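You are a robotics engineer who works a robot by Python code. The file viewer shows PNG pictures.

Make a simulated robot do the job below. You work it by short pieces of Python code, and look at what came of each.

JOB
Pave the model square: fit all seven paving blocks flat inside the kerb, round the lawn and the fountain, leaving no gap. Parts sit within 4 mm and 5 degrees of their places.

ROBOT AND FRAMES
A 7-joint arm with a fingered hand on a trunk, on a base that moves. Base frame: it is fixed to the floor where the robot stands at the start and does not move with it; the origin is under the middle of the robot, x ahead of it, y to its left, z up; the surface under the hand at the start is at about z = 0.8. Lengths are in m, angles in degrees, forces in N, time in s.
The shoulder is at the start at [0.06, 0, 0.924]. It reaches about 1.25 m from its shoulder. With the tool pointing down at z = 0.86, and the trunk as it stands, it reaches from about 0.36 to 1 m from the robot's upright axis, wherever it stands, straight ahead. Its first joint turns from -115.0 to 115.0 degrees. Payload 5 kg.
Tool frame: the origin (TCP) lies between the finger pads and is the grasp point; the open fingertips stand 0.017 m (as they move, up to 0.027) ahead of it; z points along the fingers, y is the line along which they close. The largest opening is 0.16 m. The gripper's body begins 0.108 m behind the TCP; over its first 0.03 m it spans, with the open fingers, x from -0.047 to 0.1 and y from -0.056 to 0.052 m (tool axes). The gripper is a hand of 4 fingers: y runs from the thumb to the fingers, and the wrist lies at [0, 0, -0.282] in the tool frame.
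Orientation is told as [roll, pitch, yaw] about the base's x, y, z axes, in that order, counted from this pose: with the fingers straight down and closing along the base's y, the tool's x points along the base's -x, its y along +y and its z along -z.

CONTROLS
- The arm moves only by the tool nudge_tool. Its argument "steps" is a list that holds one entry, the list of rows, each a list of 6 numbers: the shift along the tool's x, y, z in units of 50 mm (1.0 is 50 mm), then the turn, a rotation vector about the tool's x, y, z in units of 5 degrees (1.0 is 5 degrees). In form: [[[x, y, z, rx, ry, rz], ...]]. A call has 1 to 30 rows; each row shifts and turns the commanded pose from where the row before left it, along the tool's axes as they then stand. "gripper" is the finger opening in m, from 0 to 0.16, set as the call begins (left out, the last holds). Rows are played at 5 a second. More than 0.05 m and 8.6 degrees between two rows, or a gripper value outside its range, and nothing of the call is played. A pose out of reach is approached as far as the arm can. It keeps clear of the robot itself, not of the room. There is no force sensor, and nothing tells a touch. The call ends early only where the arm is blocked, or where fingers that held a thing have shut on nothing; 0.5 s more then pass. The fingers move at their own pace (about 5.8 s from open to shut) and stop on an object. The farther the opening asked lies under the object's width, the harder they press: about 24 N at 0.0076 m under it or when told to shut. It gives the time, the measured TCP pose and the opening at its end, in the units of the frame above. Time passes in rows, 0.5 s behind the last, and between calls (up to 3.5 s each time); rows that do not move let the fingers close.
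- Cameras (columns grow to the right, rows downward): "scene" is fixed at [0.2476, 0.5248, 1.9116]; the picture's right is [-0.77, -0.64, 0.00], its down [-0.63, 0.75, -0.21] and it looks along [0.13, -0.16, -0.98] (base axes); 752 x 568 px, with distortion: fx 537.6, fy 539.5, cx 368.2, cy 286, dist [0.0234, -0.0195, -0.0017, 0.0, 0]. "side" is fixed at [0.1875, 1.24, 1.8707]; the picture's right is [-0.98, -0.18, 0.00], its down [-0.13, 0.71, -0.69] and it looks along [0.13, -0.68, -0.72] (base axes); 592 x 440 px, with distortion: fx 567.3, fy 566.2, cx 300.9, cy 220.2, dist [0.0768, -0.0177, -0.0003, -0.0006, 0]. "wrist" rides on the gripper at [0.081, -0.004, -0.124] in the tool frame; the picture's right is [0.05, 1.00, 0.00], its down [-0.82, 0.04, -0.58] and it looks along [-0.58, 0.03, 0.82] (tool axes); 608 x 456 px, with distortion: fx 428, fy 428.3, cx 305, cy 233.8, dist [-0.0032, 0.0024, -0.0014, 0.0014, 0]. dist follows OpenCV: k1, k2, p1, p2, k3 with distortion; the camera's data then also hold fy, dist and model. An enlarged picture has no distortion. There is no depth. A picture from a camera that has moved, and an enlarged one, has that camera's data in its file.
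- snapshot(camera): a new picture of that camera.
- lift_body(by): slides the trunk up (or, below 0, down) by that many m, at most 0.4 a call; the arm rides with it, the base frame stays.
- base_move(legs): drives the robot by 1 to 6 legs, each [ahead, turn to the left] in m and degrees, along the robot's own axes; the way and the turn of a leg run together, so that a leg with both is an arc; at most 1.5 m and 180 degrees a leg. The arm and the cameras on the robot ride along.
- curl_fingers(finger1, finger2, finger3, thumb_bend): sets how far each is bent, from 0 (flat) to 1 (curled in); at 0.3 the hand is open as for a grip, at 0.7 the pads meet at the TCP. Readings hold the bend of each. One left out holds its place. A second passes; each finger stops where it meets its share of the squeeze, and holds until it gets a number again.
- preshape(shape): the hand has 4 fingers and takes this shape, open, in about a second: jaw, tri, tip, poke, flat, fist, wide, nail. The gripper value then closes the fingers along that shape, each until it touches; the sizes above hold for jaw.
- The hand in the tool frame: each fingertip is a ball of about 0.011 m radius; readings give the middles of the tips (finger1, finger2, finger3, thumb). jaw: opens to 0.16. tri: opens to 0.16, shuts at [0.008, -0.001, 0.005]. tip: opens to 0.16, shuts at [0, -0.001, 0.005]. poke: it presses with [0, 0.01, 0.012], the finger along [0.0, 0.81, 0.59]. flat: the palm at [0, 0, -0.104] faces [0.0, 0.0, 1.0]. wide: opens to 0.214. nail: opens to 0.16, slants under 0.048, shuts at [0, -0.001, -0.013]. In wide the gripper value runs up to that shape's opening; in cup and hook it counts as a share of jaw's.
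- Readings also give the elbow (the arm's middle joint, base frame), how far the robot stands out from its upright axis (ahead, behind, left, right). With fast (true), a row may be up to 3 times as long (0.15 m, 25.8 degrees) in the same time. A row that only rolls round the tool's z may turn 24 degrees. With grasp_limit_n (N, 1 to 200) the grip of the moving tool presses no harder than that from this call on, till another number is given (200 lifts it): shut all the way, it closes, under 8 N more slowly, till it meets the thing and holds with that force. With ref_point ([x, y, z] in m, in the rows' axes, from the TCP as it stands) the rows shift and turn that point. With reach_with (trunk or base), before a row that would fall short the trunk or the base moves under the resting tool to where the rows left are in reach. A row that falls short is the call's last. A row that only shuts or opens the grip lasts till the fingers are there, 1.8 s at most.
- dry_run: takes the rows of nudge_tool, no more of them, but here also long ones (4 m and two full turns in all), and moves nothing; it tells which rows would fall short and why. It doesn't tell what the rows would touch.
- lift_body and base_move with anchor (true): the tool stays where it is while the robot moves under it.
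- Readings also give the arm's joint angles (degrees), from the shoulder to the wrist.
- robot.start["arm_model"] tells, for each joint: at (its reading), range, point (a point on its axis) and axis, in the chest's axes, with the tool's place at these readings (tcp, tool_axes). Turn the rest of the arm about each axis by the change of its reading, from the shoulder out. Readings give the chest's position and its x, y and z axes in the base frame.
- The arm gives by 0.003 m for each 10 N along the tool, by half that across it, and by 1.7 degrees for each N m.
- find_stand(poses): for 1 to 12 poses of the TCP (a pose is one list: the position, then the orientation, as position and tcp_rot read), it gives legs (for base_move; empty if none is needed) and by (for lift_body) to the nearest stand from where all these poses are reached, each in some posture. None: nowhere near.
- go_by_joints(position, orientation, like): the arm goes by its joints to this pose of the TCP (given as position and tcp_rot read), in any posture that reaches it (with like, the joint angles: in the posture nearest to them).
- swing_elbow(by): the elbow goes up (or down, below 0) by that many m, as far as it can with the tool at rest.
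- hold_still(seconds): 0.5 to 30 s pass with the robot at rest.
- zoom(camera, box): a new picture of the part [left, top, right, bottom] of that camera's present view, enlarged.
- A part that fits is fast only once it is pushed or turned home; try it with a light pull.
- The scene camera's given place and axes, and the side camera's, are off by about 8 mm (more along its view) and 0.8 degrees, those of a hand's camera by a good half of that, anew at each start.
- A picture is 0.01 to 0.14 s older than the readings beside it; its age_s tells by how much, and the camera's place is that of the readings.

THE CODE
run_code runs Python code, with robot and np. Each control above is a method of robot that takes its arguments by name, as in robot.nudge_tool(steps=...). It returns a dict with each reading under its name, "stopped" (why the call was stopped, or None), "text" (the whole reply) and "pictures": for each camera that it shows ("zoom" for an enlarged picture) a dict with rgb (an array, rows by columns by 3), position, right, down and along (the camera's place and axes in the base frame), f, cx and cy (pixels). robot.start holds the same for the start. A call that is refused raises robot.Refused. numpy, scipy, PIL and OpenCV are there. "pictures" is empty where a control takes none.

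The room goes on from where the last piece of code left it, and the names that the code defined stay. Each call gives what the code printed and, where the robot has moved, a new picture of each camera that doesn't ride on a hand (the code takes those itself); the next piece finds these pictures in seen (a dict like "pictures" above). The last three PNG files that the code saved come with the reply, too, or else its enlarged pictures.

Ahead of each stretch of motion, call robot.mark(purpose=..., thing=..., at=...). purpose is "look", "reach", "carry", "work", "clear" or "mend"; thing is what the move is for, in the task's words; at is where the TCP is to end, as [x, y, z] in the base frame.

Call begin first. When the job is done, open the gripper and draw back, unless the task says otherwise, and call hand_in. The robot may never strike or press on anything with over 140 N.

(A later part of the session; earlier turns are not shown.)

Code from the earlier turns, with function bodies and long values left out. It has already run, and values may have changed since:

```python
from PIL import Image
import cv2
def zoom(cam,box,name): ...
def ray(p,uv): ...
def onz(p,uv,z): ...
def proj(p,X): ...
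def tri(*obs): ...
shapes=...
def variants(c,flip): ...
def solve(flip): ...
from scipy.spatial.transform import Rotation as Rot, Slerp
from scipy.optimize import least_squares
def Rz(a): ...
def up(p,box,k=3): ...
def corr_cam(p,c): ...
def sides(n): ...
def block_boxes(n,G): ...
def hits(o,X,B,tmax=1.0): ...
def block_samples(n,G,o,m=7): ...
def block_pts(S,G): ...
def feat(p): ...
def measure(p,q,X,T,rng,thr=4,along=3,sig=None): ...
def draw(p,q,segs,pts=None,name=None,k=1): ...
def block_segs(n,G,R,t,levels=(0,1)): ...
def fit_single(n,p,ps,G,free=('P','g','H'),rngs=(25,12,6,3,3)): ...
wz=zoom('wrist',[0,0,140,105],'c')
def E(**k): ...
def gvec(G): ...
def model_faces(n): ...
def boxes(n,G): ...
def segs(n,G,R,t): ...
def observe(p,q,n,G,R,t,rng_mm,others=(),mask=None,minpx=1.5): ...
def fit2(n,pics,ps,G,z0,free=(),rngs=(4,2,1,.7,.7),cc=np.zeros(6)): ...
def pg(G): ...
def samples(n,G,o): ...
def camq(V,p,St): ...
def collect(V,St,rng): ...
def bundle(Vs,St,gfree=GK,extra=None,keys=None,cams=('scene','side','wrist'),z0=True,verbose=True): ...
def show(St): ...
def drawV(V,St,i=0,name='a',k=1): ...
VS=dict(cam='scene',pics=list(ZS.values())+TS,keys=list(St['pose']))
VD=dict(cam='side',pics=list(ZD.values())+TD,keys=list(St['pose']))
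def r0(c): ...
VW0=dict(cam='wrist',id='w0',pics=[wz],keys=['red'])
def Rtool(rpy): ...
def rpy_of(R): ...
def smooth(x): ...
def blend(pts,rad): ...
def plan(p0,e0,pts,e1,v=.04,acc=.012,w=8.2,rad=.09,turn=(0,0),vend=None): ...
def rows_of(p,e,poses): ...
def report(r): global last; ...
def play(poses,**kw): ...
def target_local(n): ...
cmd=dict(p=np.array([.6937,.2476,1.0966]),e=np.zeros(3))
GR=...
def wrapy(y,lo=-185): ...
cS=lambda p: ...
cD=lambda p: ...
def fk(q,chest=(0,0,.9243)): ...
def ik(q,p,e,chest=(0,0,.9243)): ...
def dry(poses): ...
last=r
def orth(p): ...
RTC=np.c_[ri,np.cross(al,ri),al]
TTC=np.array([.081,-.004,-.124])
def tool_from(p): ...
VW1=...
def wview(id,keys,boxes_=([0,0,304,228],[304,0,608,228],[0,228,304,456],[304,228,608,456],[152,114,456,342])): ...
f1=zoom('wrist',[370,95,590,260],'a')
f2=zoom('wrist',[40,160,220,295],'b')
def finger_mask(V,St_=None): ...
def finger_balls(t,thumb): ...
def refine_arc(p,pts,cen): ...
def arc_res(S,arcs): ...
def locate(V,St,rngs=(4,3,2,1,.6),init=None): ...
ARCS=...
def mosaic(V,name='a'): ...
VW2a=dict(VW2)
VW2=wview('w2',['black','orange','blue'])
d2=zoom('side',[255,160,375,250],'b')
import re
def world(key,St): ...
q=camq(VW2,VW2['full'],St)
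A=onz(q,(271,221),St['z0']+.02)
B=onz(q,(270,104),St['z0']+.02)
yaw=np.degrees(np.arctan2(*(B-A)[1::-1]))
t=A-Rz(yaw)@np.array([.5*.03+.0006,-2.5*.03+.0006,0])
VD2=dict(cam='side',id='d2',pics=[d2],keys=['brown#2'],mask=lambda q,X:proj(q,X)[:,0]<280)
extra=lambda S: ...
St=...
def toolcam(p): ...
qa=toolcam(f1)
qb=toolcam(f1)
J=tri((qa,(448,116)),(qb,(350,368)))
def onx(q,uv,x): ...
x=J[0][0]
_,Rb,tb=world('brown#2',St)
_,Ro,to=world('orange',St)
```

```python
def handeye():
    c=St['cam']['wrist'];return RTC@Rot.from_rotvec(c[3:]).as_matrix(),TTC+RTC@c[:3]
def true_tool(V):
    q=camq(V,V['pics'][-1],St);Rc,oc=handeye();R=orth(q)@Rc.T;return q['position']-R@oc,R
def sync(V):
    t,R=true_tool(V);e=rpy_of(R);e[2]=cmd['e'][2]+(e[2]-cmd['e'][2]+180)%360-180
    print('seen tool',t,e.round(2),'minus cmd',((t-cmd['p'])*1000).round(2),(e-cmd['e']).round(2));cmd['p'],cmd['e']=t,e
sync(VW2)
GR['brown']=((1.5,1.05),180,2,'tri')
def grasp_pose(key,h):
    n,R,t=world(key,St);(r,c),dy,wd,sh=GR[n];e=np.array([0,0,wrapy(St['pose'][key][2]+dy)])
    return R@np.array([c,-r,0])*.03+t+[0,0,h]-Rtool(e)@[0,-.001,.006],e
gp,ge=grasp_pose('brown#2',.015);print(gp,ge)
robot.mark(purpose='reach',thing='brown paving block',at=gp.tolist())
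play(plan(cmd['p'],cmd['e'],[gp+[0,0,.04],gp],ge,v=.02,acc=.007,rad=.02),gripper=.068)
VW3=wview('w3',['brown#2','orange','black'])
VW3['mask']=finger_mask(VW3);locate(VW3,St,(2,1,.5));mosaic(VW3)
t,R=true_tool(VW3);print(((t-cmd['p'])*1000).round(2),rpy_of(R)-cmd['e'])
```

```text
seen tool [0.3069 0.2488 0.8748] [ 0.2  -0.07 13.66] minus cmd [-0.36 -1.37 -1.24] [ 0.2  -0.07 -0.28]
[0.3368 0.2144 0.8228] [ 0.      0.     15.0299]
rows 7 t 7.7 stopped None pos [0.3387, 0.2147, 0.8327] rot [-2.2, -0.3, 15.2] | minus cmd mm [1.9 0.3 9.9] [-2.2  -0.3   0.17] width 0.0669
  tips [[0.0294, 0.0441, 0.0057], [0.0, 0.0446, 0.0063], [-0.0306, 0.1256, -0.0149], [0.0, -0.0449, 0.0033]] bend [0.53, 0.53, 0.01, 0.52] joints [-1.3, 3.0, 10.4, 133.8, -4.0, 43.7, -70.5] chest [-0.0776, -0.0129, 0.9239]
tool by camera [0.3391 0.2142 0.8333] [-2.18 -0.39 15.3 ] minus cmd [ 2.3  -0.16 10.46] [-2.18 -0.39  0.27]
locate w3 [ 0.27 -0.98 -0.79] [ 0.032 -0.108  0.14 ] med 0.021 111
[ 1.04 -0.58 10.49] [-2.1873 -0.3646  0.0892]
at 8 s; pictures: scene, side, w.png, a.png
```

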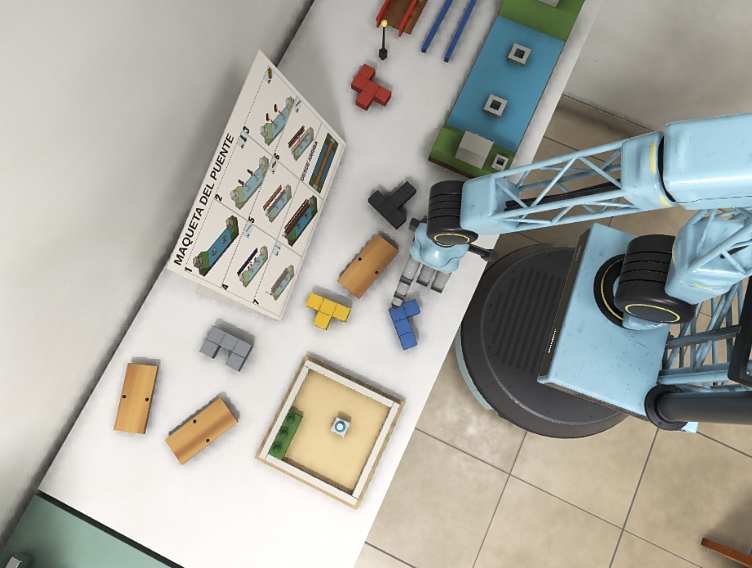

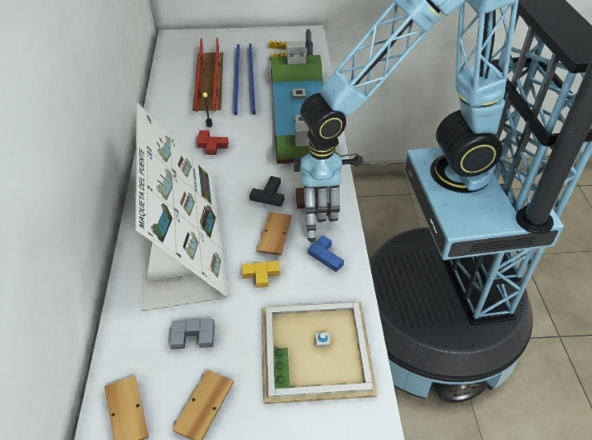

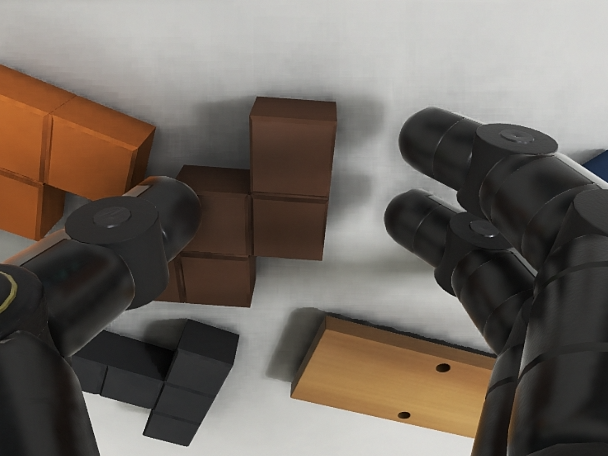

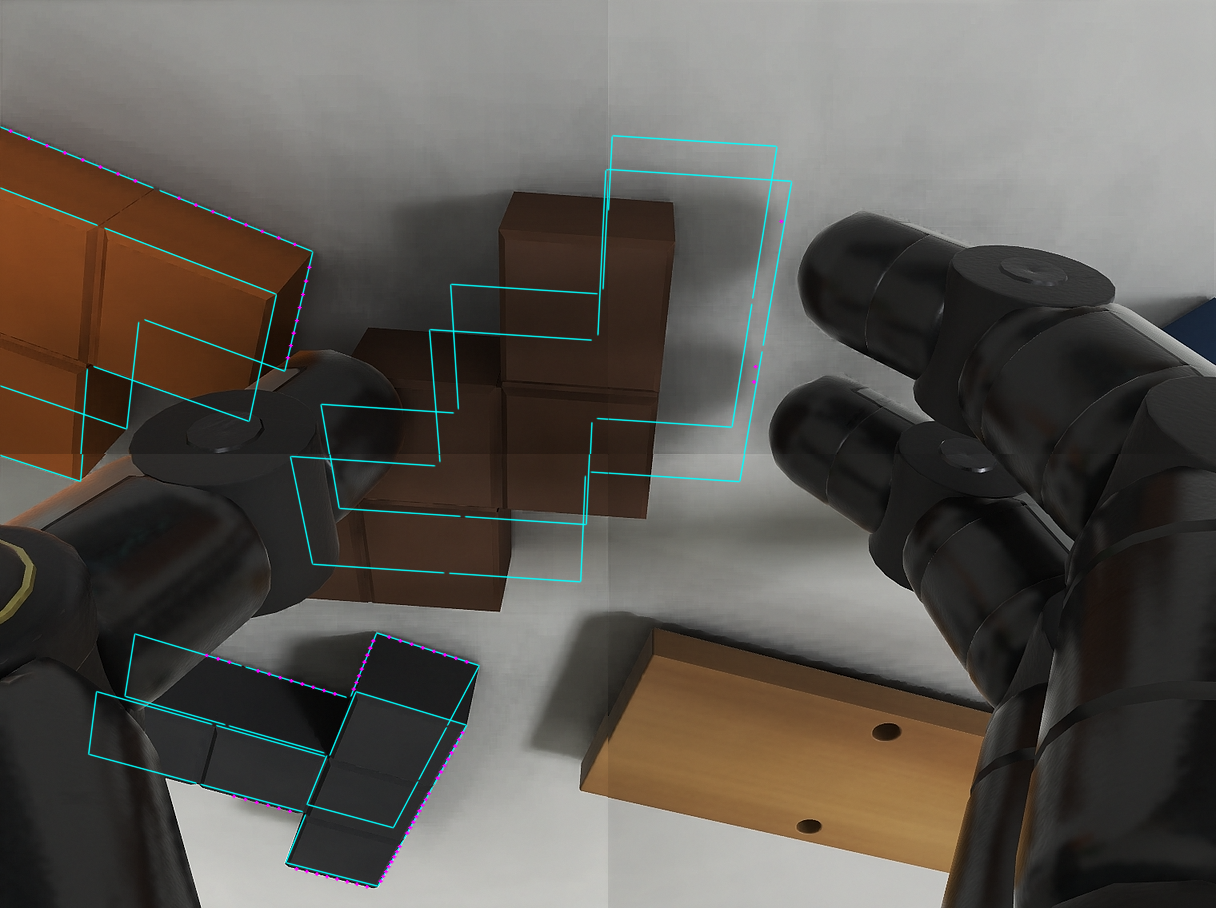

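```python
q=camq(VW3,VW3['full'],St)
A=onz(q,(323,259.5),St['z0']+.02);B=onz(q,(337.5,120),St['z0']+.02);yaw=np.degrees(np.arctan2(*(B-A)[1::-1]))
t=A-Rz(yaw)@np.array([.5*.03+.0006,-2.5*.03+.0006,0]);St['pose']['brown#3']=np.array([t[0],t[1],yaw]);print(St['pose']['brown#3'],np.linalg.norm(A-B))
St['pose']['orange#3']=St['pose']['orange'].copy()
VW3['keys']=['brown#3','orange','black']
for rng in(1.5,.8,.5):
    collect(VW3,St,rng);St=bundle([VW3],St,gfree=[],keys=['brown#3'],cams=(),z0=False)
print(St['pose']['brown#3'],St['view']['w3']*1000)
_,Rb,tb=world('brown#3',St);_,Ro,to=world('orange',St)
for c in[(.5,-2.5),(1.5,-2.5),(-.5,-1.5)]:
    X=Ro@np.array([c[0]*.03+(.0005 if c[0]<1 else -.0005),c[1]*.03+.0005,0])+to;print('orange corner in brown frame',Rb.T@(X-tb))
t,R=true_tool(VW3);print('tips in brown frame',[(Rb.T@(R@x+t-tb)).round(4) for x in VW3['tips']])
def topview(keys,circles=(),cen=(.42,.18),half=.2,name='b'):
    im=np.full((900,900,3),255,np.uint8);k=450/half
    f=lambda X:(int(round(450-(X[0]-cen[0])*k)),int(round(450+(X[1]-cen[1])*k)))
    for key in keys:
        n,R,t=world(key,St)
        for a,b in segs(n,St['G'],R,t): cv2.line(im,f(a),f(b),(0,0,0),1,cv2.LINE_AA)
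        cv2.putText(im,key,f(t),0,.5,(0,0,200),1)
    for X,r in circles: cv2.circle(im,f(X),int(r*k),(220,0,0),1,cv2.LINE_AA)
    Image.fromarray(im).save(name+'.png')
topview(['brown#3','orange','black','blue'],[(R@x+t,.011) for x in VW3['tips']])
mosaic(VW3);d3=zoom('side',[255,160,375,250],'c')
```

```text
[   0.3934    0.164  -165.1978] 0.05879567625316075
median |r| mm {'w3': 0.025}
median |r| mm {'w3': 0.023}
median |r| mm {'w3': 0.023}
[   0.394     0.1636 -165.4237] [ 0.098  -0.9541 -0.7875  0.5446 -1.1378  2.6417]
orange corner in brown frame [0.0328 0.0034 0.    ]
orange corner in brown frame [ 0.06   -0.0065  0.    ]
orange corner in brown frame [0.0148 0.0419 0.    ]
tips in brown frame [array([ 0.0714, -0.1062,  0.024 ]), array([ 0.042 , -0.107 ,  0.0235]), array([ 0.0124, -0.189 ,  0.0419]), array([ 0.0412, -0.0177,  0.0299])]
at 8 s; pictures: b.png, a.png, c.png
```

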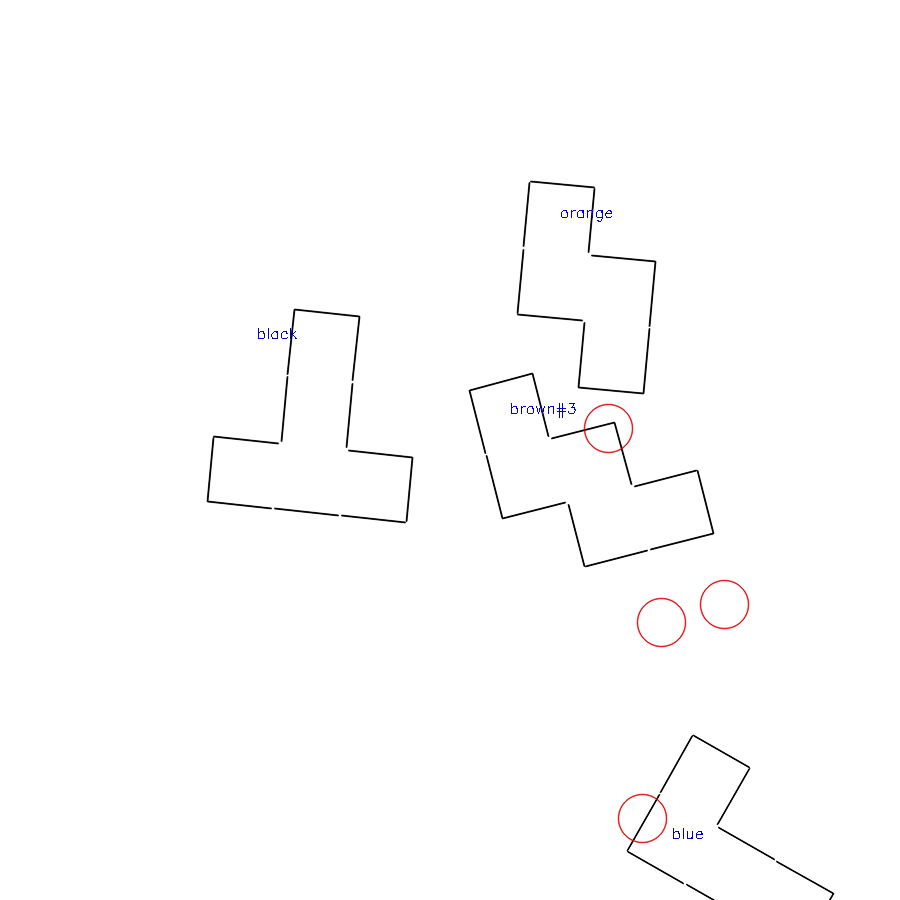

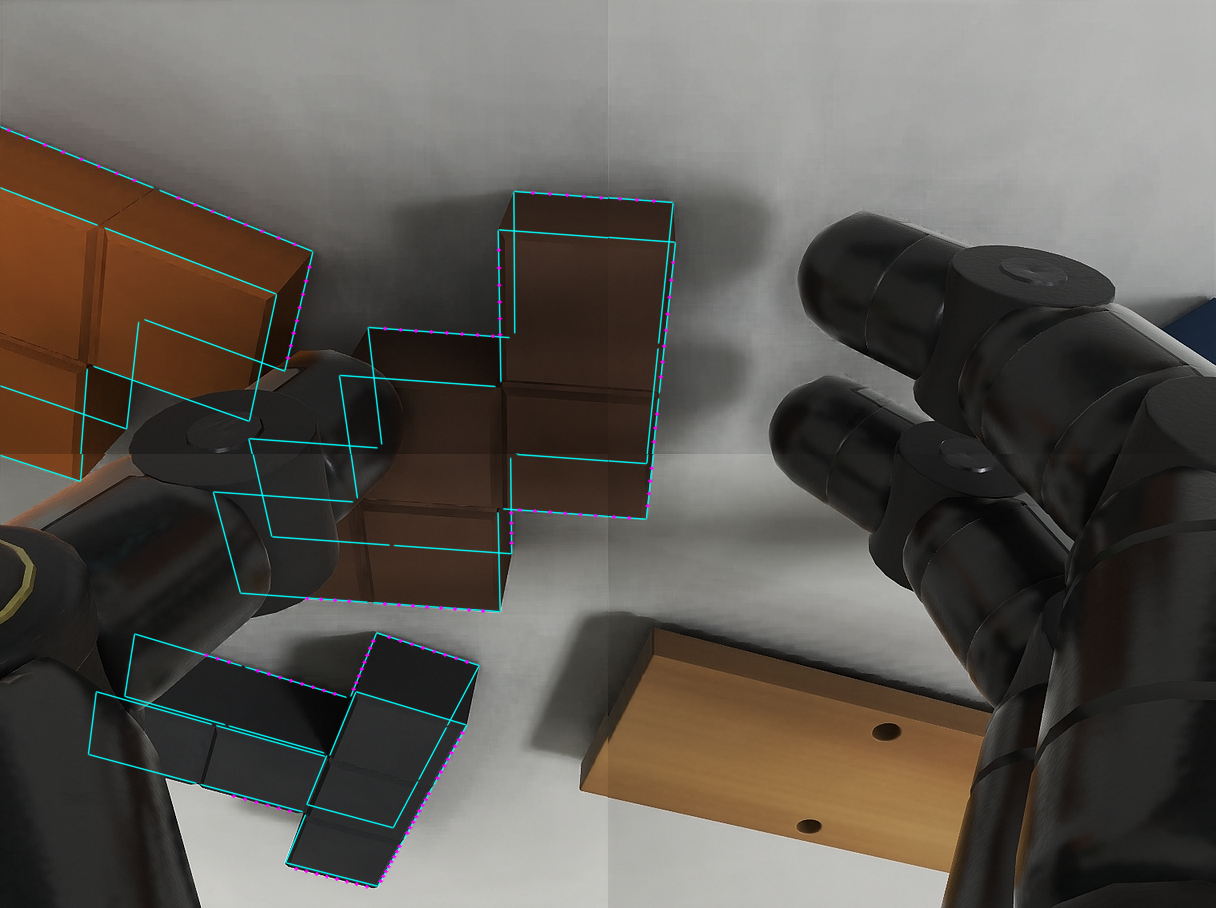

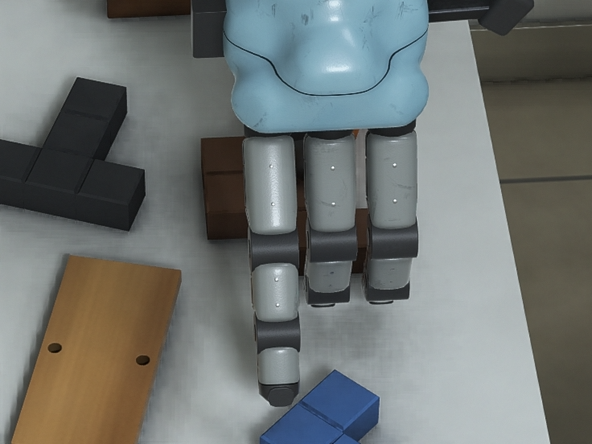

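```python
GR['black']=((1.0,1),-90,1,'tri')
gp,ge=grasp_pose('black',.0165);print(gp,ge)
robot.mark(purpose='reach',thing='black paving block',at=gp.tolist())
hov=gp+[0,0,.038]
ps=plan(cmd['p'],cmd['e'],[cmd['p']+[0,0,.065],hov+[0,0,.025],hov],ge,v=.03,acc=.01,rad=.03,turn=(.03,.005))
dry(ps+[(gp,ge)])
play(ps,gripper=.042)
VW4=wview('w4',['black','brown#3','orange'])
VW4['mask']=finger_mask(VW4);locate(VW4,St,(3,2,1,.5));mosaic(VW4)
t,R=true_tool(VW4);print(((t-cmd['p'])*1000).round(2),rpy_of(R)-cmd['e'])
```

```text
[0.4784 0.1632 0.8243] [ 0.      0.     84.1379]
every row is in reach
rows 14 t 10.9 stopped None pos [0.4788, 0.1637, 0.8633] rot [0.1, 0.3, 84.4] | minus cmd mm [0.4 0.5 1. ] [0.1  0.3  0.26] width 0.0408
  tips [[0.0298, 0.0315, 0.0072], [-0.0002, 0.0314, 0.0075], [-0.0306, 0.1256, -0.0149], [-0.0002, -0.0335, 0.0038]] bend [0.6, 0.6, 0.0, 0.6] joints [8.7, 11.4, 6.9, 118.2, -2.0, 50.7, -155.0] chest [-0.0755, -0.0136, 0.923]
tool by camera [0.4792 0.1634 0.8631] [ 0.07  0.26 84.41] minus cmd [0.8  0.18 0.8 ] [0.07 0.26 0.27]
locate w4 [ 2.17 -0.34 -0.96] [ 0.08  -0.059  0.127] med 0.021 144
[-1.27 -0.74  1.28] [0.0957 0.3438 0.1369]
at 11 s; pictures: scene, side, w.png, a.png
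```

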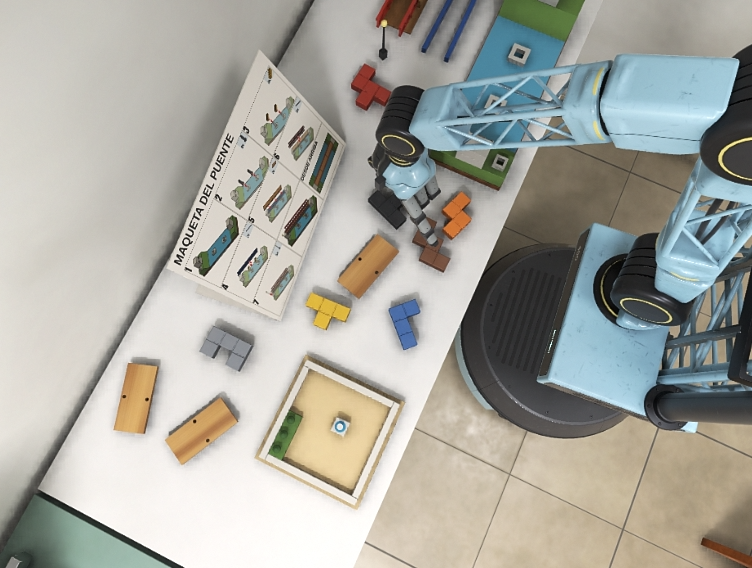

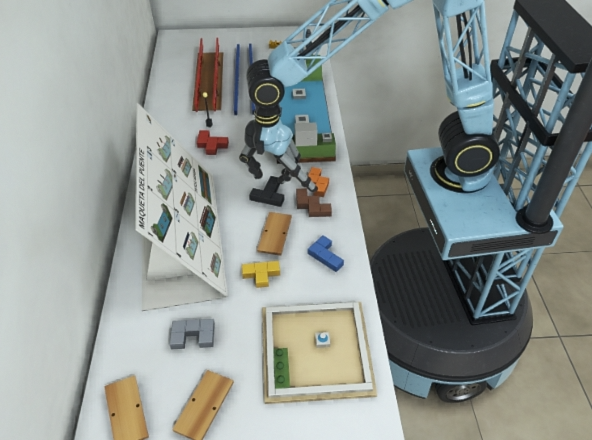

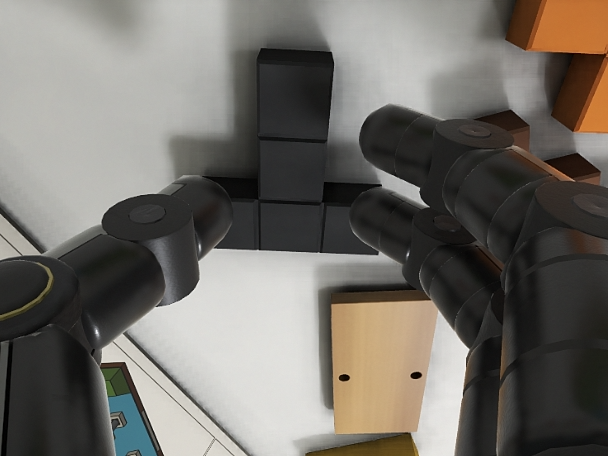

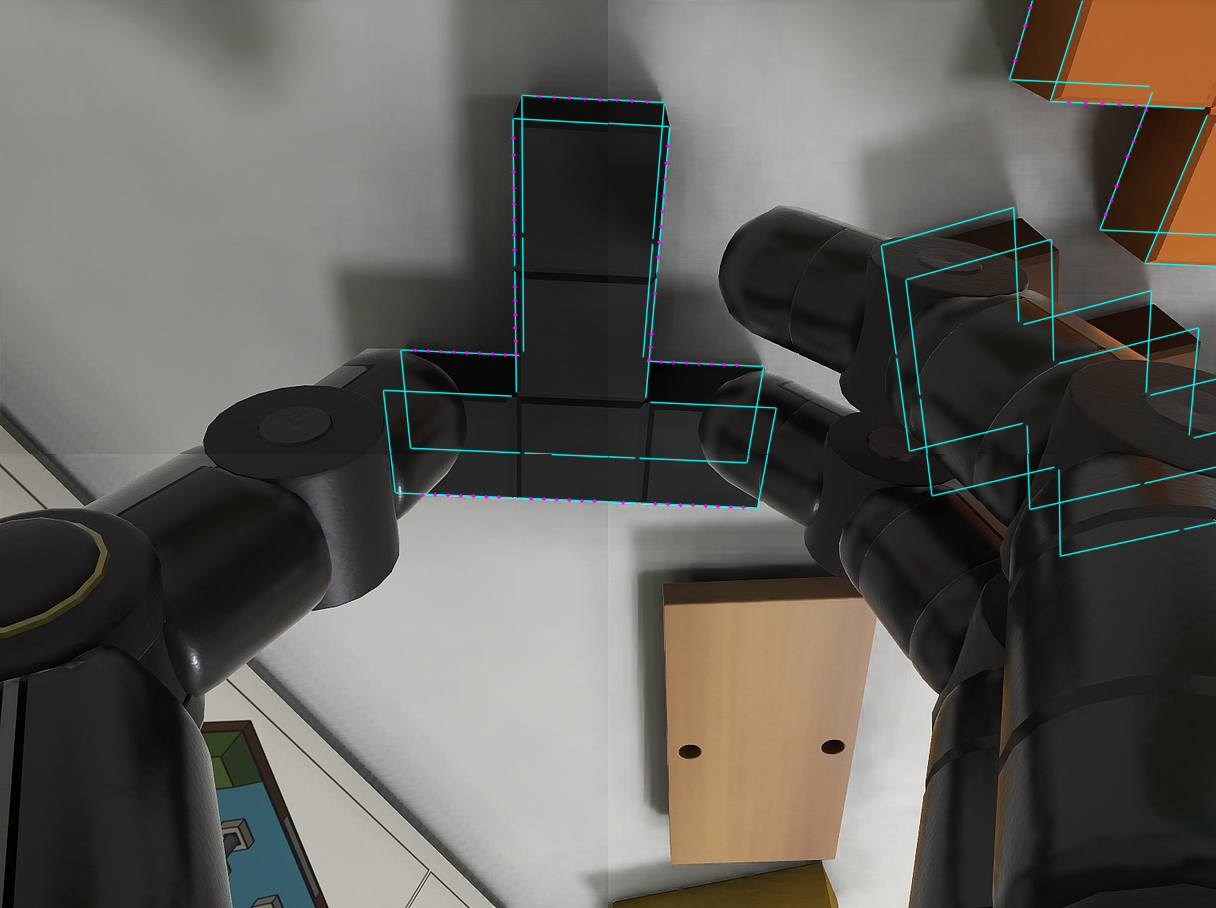

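```python
VW4['keys']=['black','orange'];collect(VW4,St,.5)
VW2['keys']=['black','orange','blue'];collect(VW2,St,.5)
ALLV=[VS,VD,VW0,VW1,VW2,VW3,VW4]
St=bundle(ALLV,St,extra=extra);show(St)
def tips_seen(V,name=None):
    p=V['pics'][-1];q=toolcam(p);out=[];pts=[]
    for i in(0,1,2,3):
        c=V['tips'][i].copy();c[0]=(.03,0,-.03,0)[i]
        if abs(c[1])>.1: continue
        for rng in(8,4,3):
            v=c-q['position'];L=np.linalg.norm(v);v/=L;a=np.array([0,-np.sign(c[1]),0.]);a-=v*(a@v);a/=np.linalg.norm(a);b=np.cross(v,a)
            if b[0]<0:b=-b
            th=np.radians(np.linspace(-35,60,16));dirs=np.outer(np.cos(th),a)+np.outer(np.sin(th),b)
            e,nn,ok=measure(p,q,c+.011*dirs,np.cross(dirs,v),rng,thr=6,along=1)
            if ok.sum()<5: break
            r=least_squares(lambda x:arc_res(St,[(p,e[ok],[c[0],x[0]/1000,x[1]/1000])])*1000,c[1:]*1000,loss='soft_l1',f_scale=.2);c[1:]=r.x/1000
        out.append((i,(c*1000).round(1),int(ok.sum())));pts+=list(e[ok])
    if name: draw(p,q,[],pts,name,2)
    return out
for V in(VW2,VW3,VW4): print(tips_seen(V,'a'),(V['tips']*1000).tolist())
for V in(VW2,VW3,VW4): t,R=true_tool(V);print(((t-V['cmd']['p'])*1000).round(2),rpy_of(R)-V['cmd']['e'])
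d4=zoom('side',[225,110,345,220],'b')
```

```text
median |r| mm {'scene': 0.053, 'side': 0.063, 'w0': 0.02, 'w1': 0.033, 'w2': 0.026, 'w3': 0.021, 'w4': 0.025}
z0 0.8013 +-mm 0.78
{'P': 29.98, 'g': 0.48, 'Hs': 19.66, 'a': 90.61, 'b': 104.15, 'e': 112.08, 'hb': 9.01, 'hk': 9.39, 'gl': 0.65, 'hl': 10.57, 'gf': 0.61, 'hf': 13.05}
scene [ 1.08 -0.63 -1.63] [ 0.179 -0.465 -0.223]
side [-0.31 -0.77 -4.71] [-0.434 -0.288 -0.276]
wrist [ 3.76 -1.59 -1.57] [-0.165  0.027 -0.063]
 view w2 [-0.02  0.6   0.31] [-0.117 -0.012  0.024]
 view w1 [ 0.05 -0.19  0.29] [ 0.107 -0.025 -0.115]
 view w0 [0.26 0.29 0.23] [-0.103  0.153 -0.018]
 view w2a [ 7.08 -2.84 -2.37] [-0.202 -0.531  0.059]
 view w3 [-0.03 -0.41 -0.23] [ 0.012 -0.045  0.082]
 view w4 [ 0.54 -0.12 -0.45] [0.042 0.038 0.066]
red [   0.7275   -0.0258 -170.471 ]
grey [   0.5761    0.6274 -165.8465]
black [  0.5074   0.131  174.2768]
brown [   0.343     0.212  -165.8264]
orange [  0.373    0.0769 174.7768]
blue [   0.3225    0.353  -119.5093]
yellow [   0.4691    0.4455 -162.4483]
tray [   0.2755    0.6184 -165.0918]
brown#2 [   0.3792    0.1781 -164.9701]
brown#3 [   0.3952    0.1642 -165.2793]
orange#3 [  0.3716   0.0764 174.6393]
[(0, array([30. , 48.8,  5.6]), 13), (1, array([ 0. , 48.8,  5.1]), 16), (3, array([  0. , -50.9,   3.5]), 14)] [[30.5, 49.0, 6.1000000000000005], [-0.9, 49.099999999999994, 5.7], [-30.599999999999998, 125.6, -14.9], [0.1, -51.8, 4.8999999999999995]]
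[(0, array([30. , 43.9,  5.7]), 13), (1, array([ 0. , 43.8,  4.9]), 16), (3, array([  0. , -43.8,   3.2]), 10)] [[29.4, 44.1, 5.7], [0.0, 44.6, 6.3], [-30.599999999999998, 125.6, -14.9], [0.0, -44.900000000000006, 3.3]]
[(0, array([30. , 30.9,  5.9]), 12), (1, array([ 0. , 30.8,  5.4]), 13), (3, array([  0. , -32.7,   4.2]), 13)] [[29.8, 31.5, 7.2], [-0.2, 31.4, 7.5], [-30.599999999999998, 125.6, -14.9], [-0.2, -33.5, 3.8]]
[ 0.27 -1.27 -1.26] [ 0.1674 -0.0716 -0.2098]
[ 1.87 -0.45 10.39] [-2.169  -0.3803  0.1748]
[ 0.14 -0.24  1.04] [0.1414 0.3084 0.2429]
at 11 s; pictures: a.png, b.png
```

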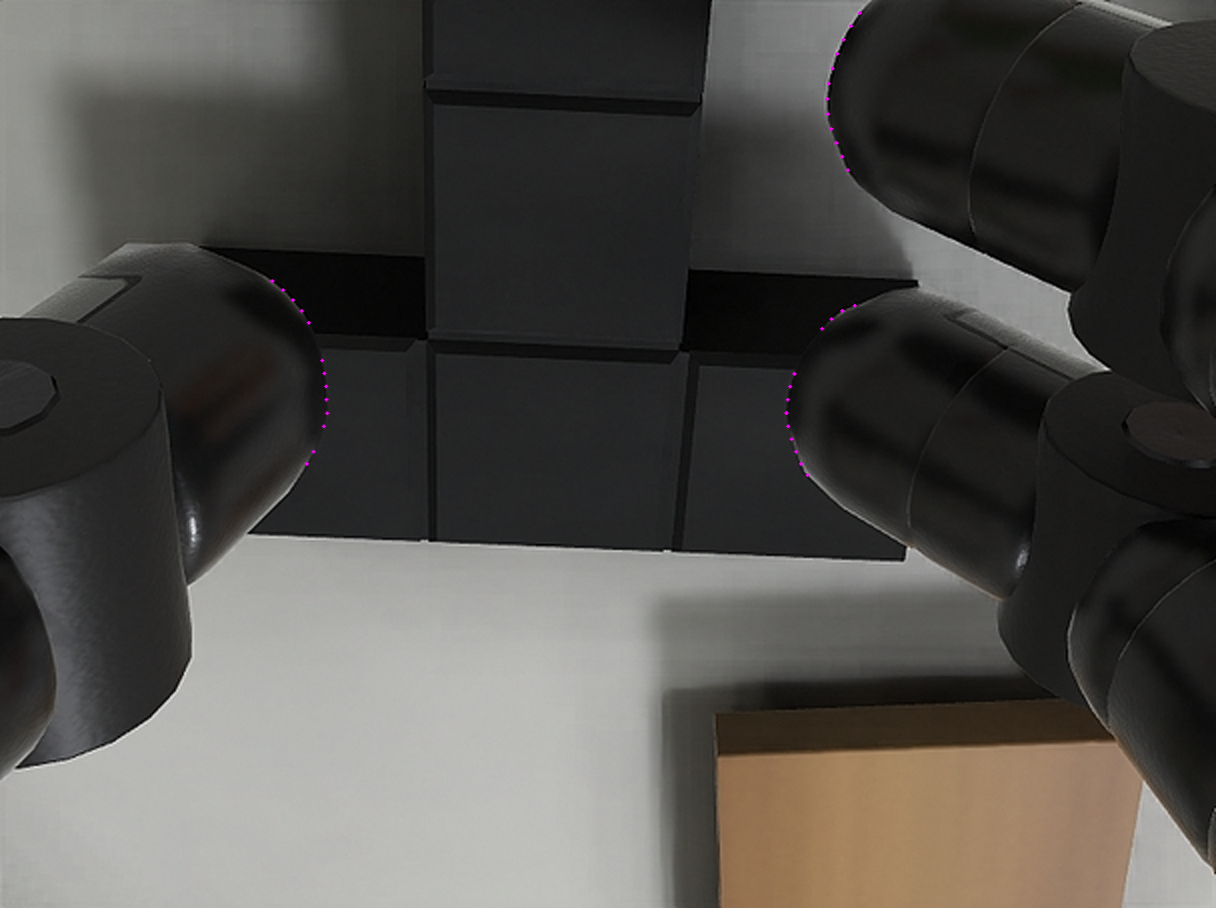

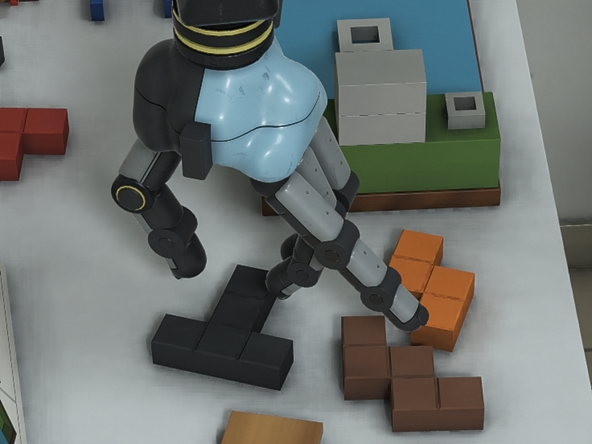

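```python
def grasp_pose(key,h,roll=None):
    n,R,t=world(key,St);(r,c),dy,wd,sh=GR[n]
    e=np.array([np.degrees(.0018/(wd*.03+.021)) if roll is None else roll,0,wrapy(St['pose'][key][2]+dy)])
    return R@np.array([c,-r,0])*.03+t+[0,0,h]-Rtool(e)@[0,-.001,.005],e
def fit6(V,n,R,t,rngs=(2,1,.5,.4),oth=(),name=None):
    """pose of model n in the tool frame from this hand-camera view"""
    G=St['G'];gv=gvec(G);mask=finger_mask(V);qs=[toolcam(p) for p in V['pics']]
    for rng in rngs:
        O=[(q,observe(p,q,n,G,R,t,rng,oth,mask)) for p,q in zip(V['pics'],qs)];O=[x for x in O if x[1]]
        cen=np.mean(np.vstack([o['A']@gv for q,o in O]),0)
        def ap(x):
            R2=R@Rot.from_rotvec(x[3:]/50).as_matrix();return R2,t+R@cen-R2@cen+x[:3]/1000
        def res(x):
            R2,t2=ap(x);return np.concatenate([((proj(q,(o['A']@gv)@R2.T+t2)-o['e'])*o['nn']).sum(1)/o['sc'] for q,o in O]+[x*.1*rng])
        r=least_squares(res,np.zeros(6),loss='cauchy',f_scale=max(.06,rng/5));R,t=ap(r.x)
    print('fit6',n,'pts',len(r.fun),'med',np.median(abs(r.fun)).round(3),'inl',(abs(r.fun)<.12).mean().round(2))
    if name:
        p=V['pics'][-1];draw(p,qs[-1],segs(n,G,R,t),O[-1][1]['e'] if O[-1][1]['p'] is p else None,name,2)
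    return R,t
sync(VW4)
gp,ge=grasp_pose('black',.016)
play(plan(cmd['p'],cmd['e'],[gp],ge,v=.015,acc=.006,turn=(0,.015)))
assert abs(last['position'][2]-gp[2])<.003
VW5=wview('w5',['black']);_,Rb,tb=world('black',St);Rt=Rtool(cmd['e'])
H0=fit6(VW5,'black',Rt.T@Rb,Rt.T@(tb-cmd['p']))
def cen_of(n): return np.array([(c,-r,0) for r,c in shapes[n]]).mean(0)*.03
def diff(n,Ha,Hb): print('  shift in tool frame mm',((Hb[0]@cen_of(n)+Hb[1]-Ha[0]@cen_of(n)-Ha[1])*1000).round(2),'turn',np.degrees(Rot.from_matrix(Hb[0]@Ha[0].T).as_rotvec()).round(2))
diff('black',(Rt.T@Rb,Rt.T@(tb-cmd['p'])),H0)
play([(cmd['p'],cmd['e'])],gripper=.0235,grasp_limit_n=10)
VW6=wview('w6',['black']);H1=fit6(VW6,'black',*H0,name='a');diff('black',H0,H1);print(tips_seen(VW6))
```

```text
seen tool [0.4785 0.1629 0.8634] [ 0.14  0.31 84.38] minus cmd [ 0.14 -0.24  1.04] [0.14 0.31 0.24]
rows 6 t 12.4 stopped None pos [0.4785, 0.1634, 0.8234] rot [1.5, 0.0, 84.3] | minus cmd mm [-1.2 -0.6  1.1] [-0.52  0.    0.02] width 0.0408
  tips [[0.0298, 0.0315, 0.0072], [-0.0002, 0.0314, 0.0075], [-0.0306, 0.1256, -0.0149], [-0.0002, -0.0335, 0.0038]] bend [0.6, 0.6, 0.0, 0.6] joints [9.1, 15.0, 7.1, 119.4, -1.6, 47.1, -155.5] chest [-0.0758, -0.0136, 0.923]
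tool by camera [0.4799 0.1649 0.8235] [ 1.59 -0.05 84.37] minus cmd [0.12 0.97 1.19] [-0.44 -0.05  0.1 ]
fit6 black pts 118 med 0.035 inl 0.86
  shift in tool frame mm [-1.37 -0.1   3.16] turn [-0.82 -3.61 -0.39]
rows 1 t 13.7 stopped None pos [0.4785, 0.1635, 0.8232] rot [1.5, 0.0, 84.3] | minus cmd mm [-1.2 -0.5  0.9] [-0.52  0.    0.02] width 0.0269
  tips [[0.03, 0.0209, 0.0055], [0.0002, 0.0222, 0.0062], [-0.0299, 0.114, -0.0078], [0.0008, -0.0259, 0.0026]] bend [0.65, 0.64, 0.11, 0.63] joints [9.1, 15.0, 7.1, 119.4, -1.6, 47.1, -155.4] chest [-0.0757, -0.0136, 0.923]
tool by camera [0.4799 0.165  0.8232] [ 1.6  -0.06 84.34] minus cmd [0.15 1.   0.91] [-0.42 -0.06  0.06]
fit6 black pts 87 med 0.038 inl 0.92
  shift in tool frame mm [-0.14  0.6  -0.85] turn [ 0.64 -0.02 -1.75]
[(0, array([30. , 22.2,  5.2]), 10), (1, array([ 0. , 23.5,  5.9]), 11), (3, array([  0. , -26.4,   6.4]), 11)]
at 14 s; pictures: scene, side, w.png, a.png
```

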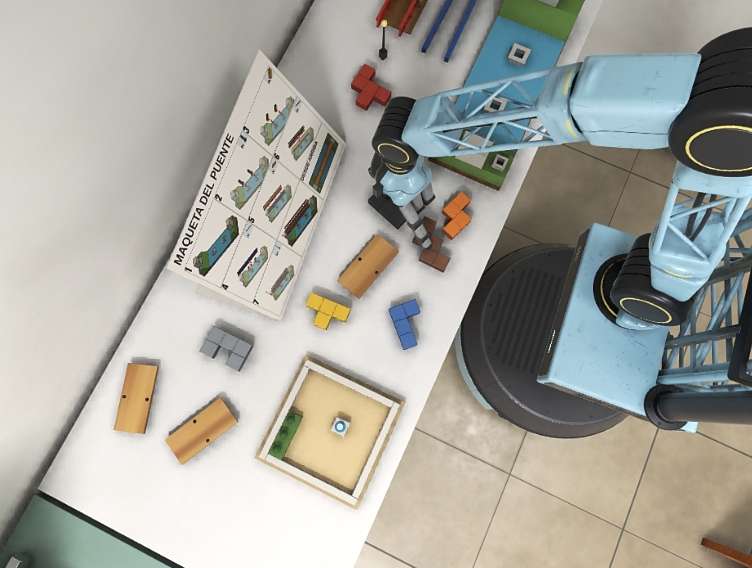

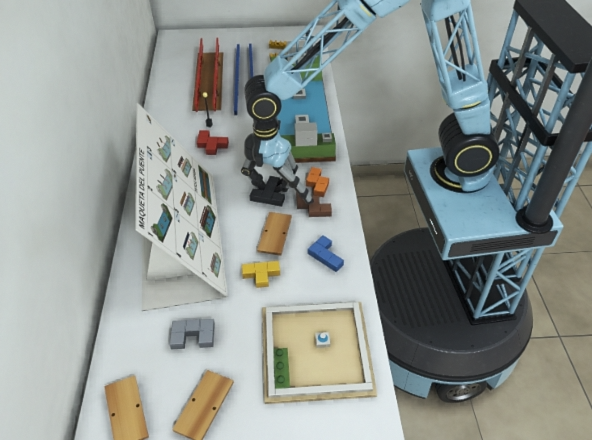

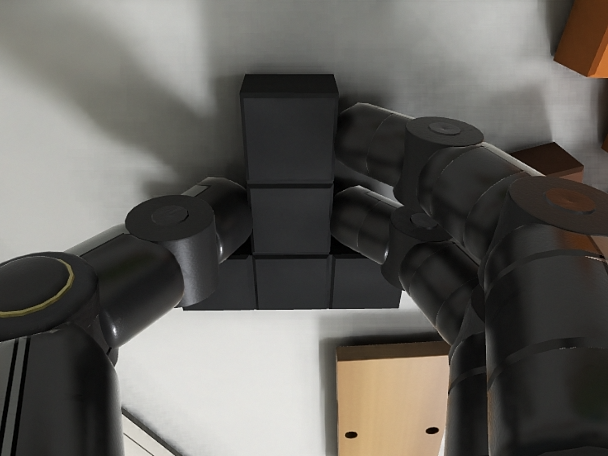

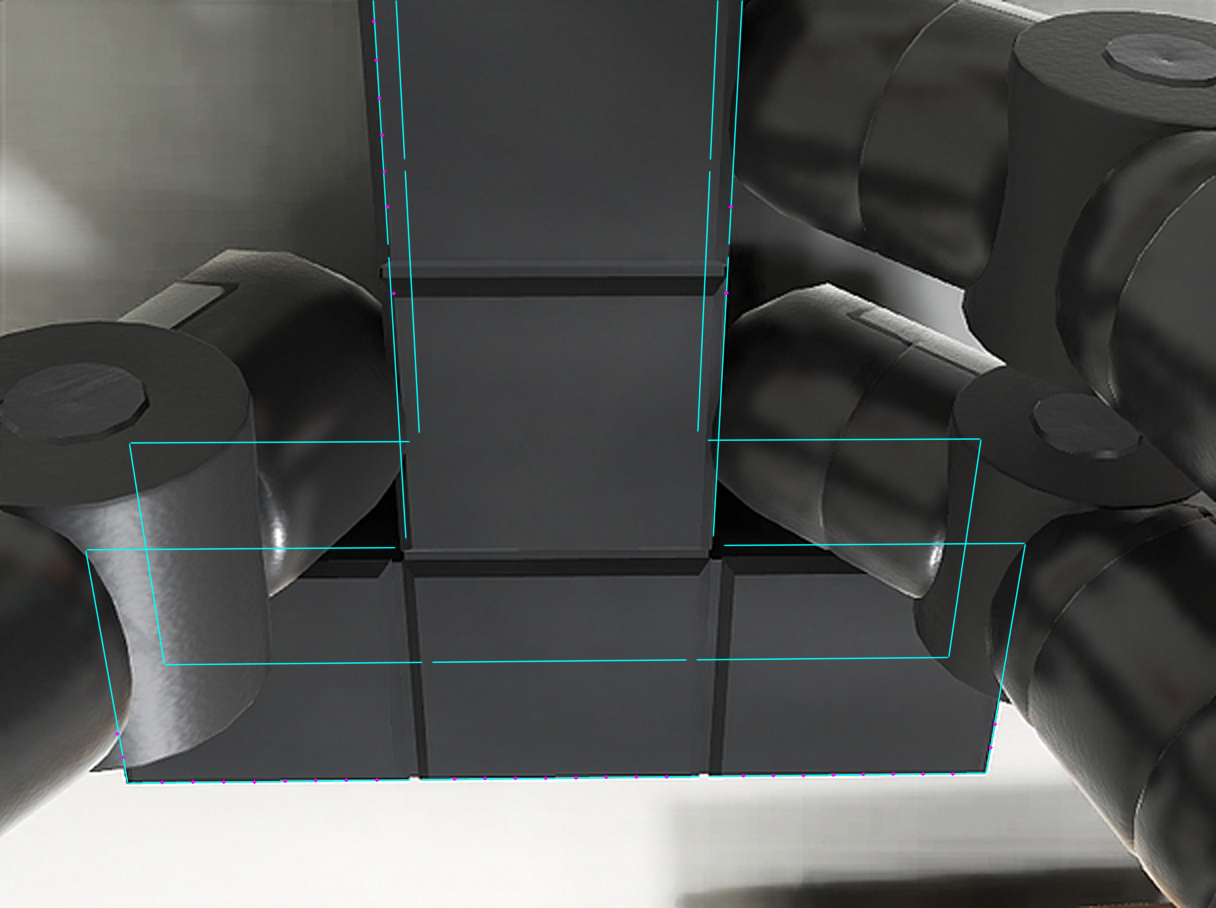

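```python
k1=zoom('wrist',[230,60,350,150],None);k2=zoom('wrist',[240,235,360,325],None)
for p,nm in((k1,'a'),(k2,'b')):
    im=(np.clip(p['rgb']/255.,0,1)**.6*255).astype(np.uint8);Image.fromarray(im).resize((1216,908),Image.BICUBIC).save(nm+'.png')
up(wz,(0,0,360,400),3).save('c.png')
```

```text
at 14 s; pictures: a.png, b.png, c.png
```

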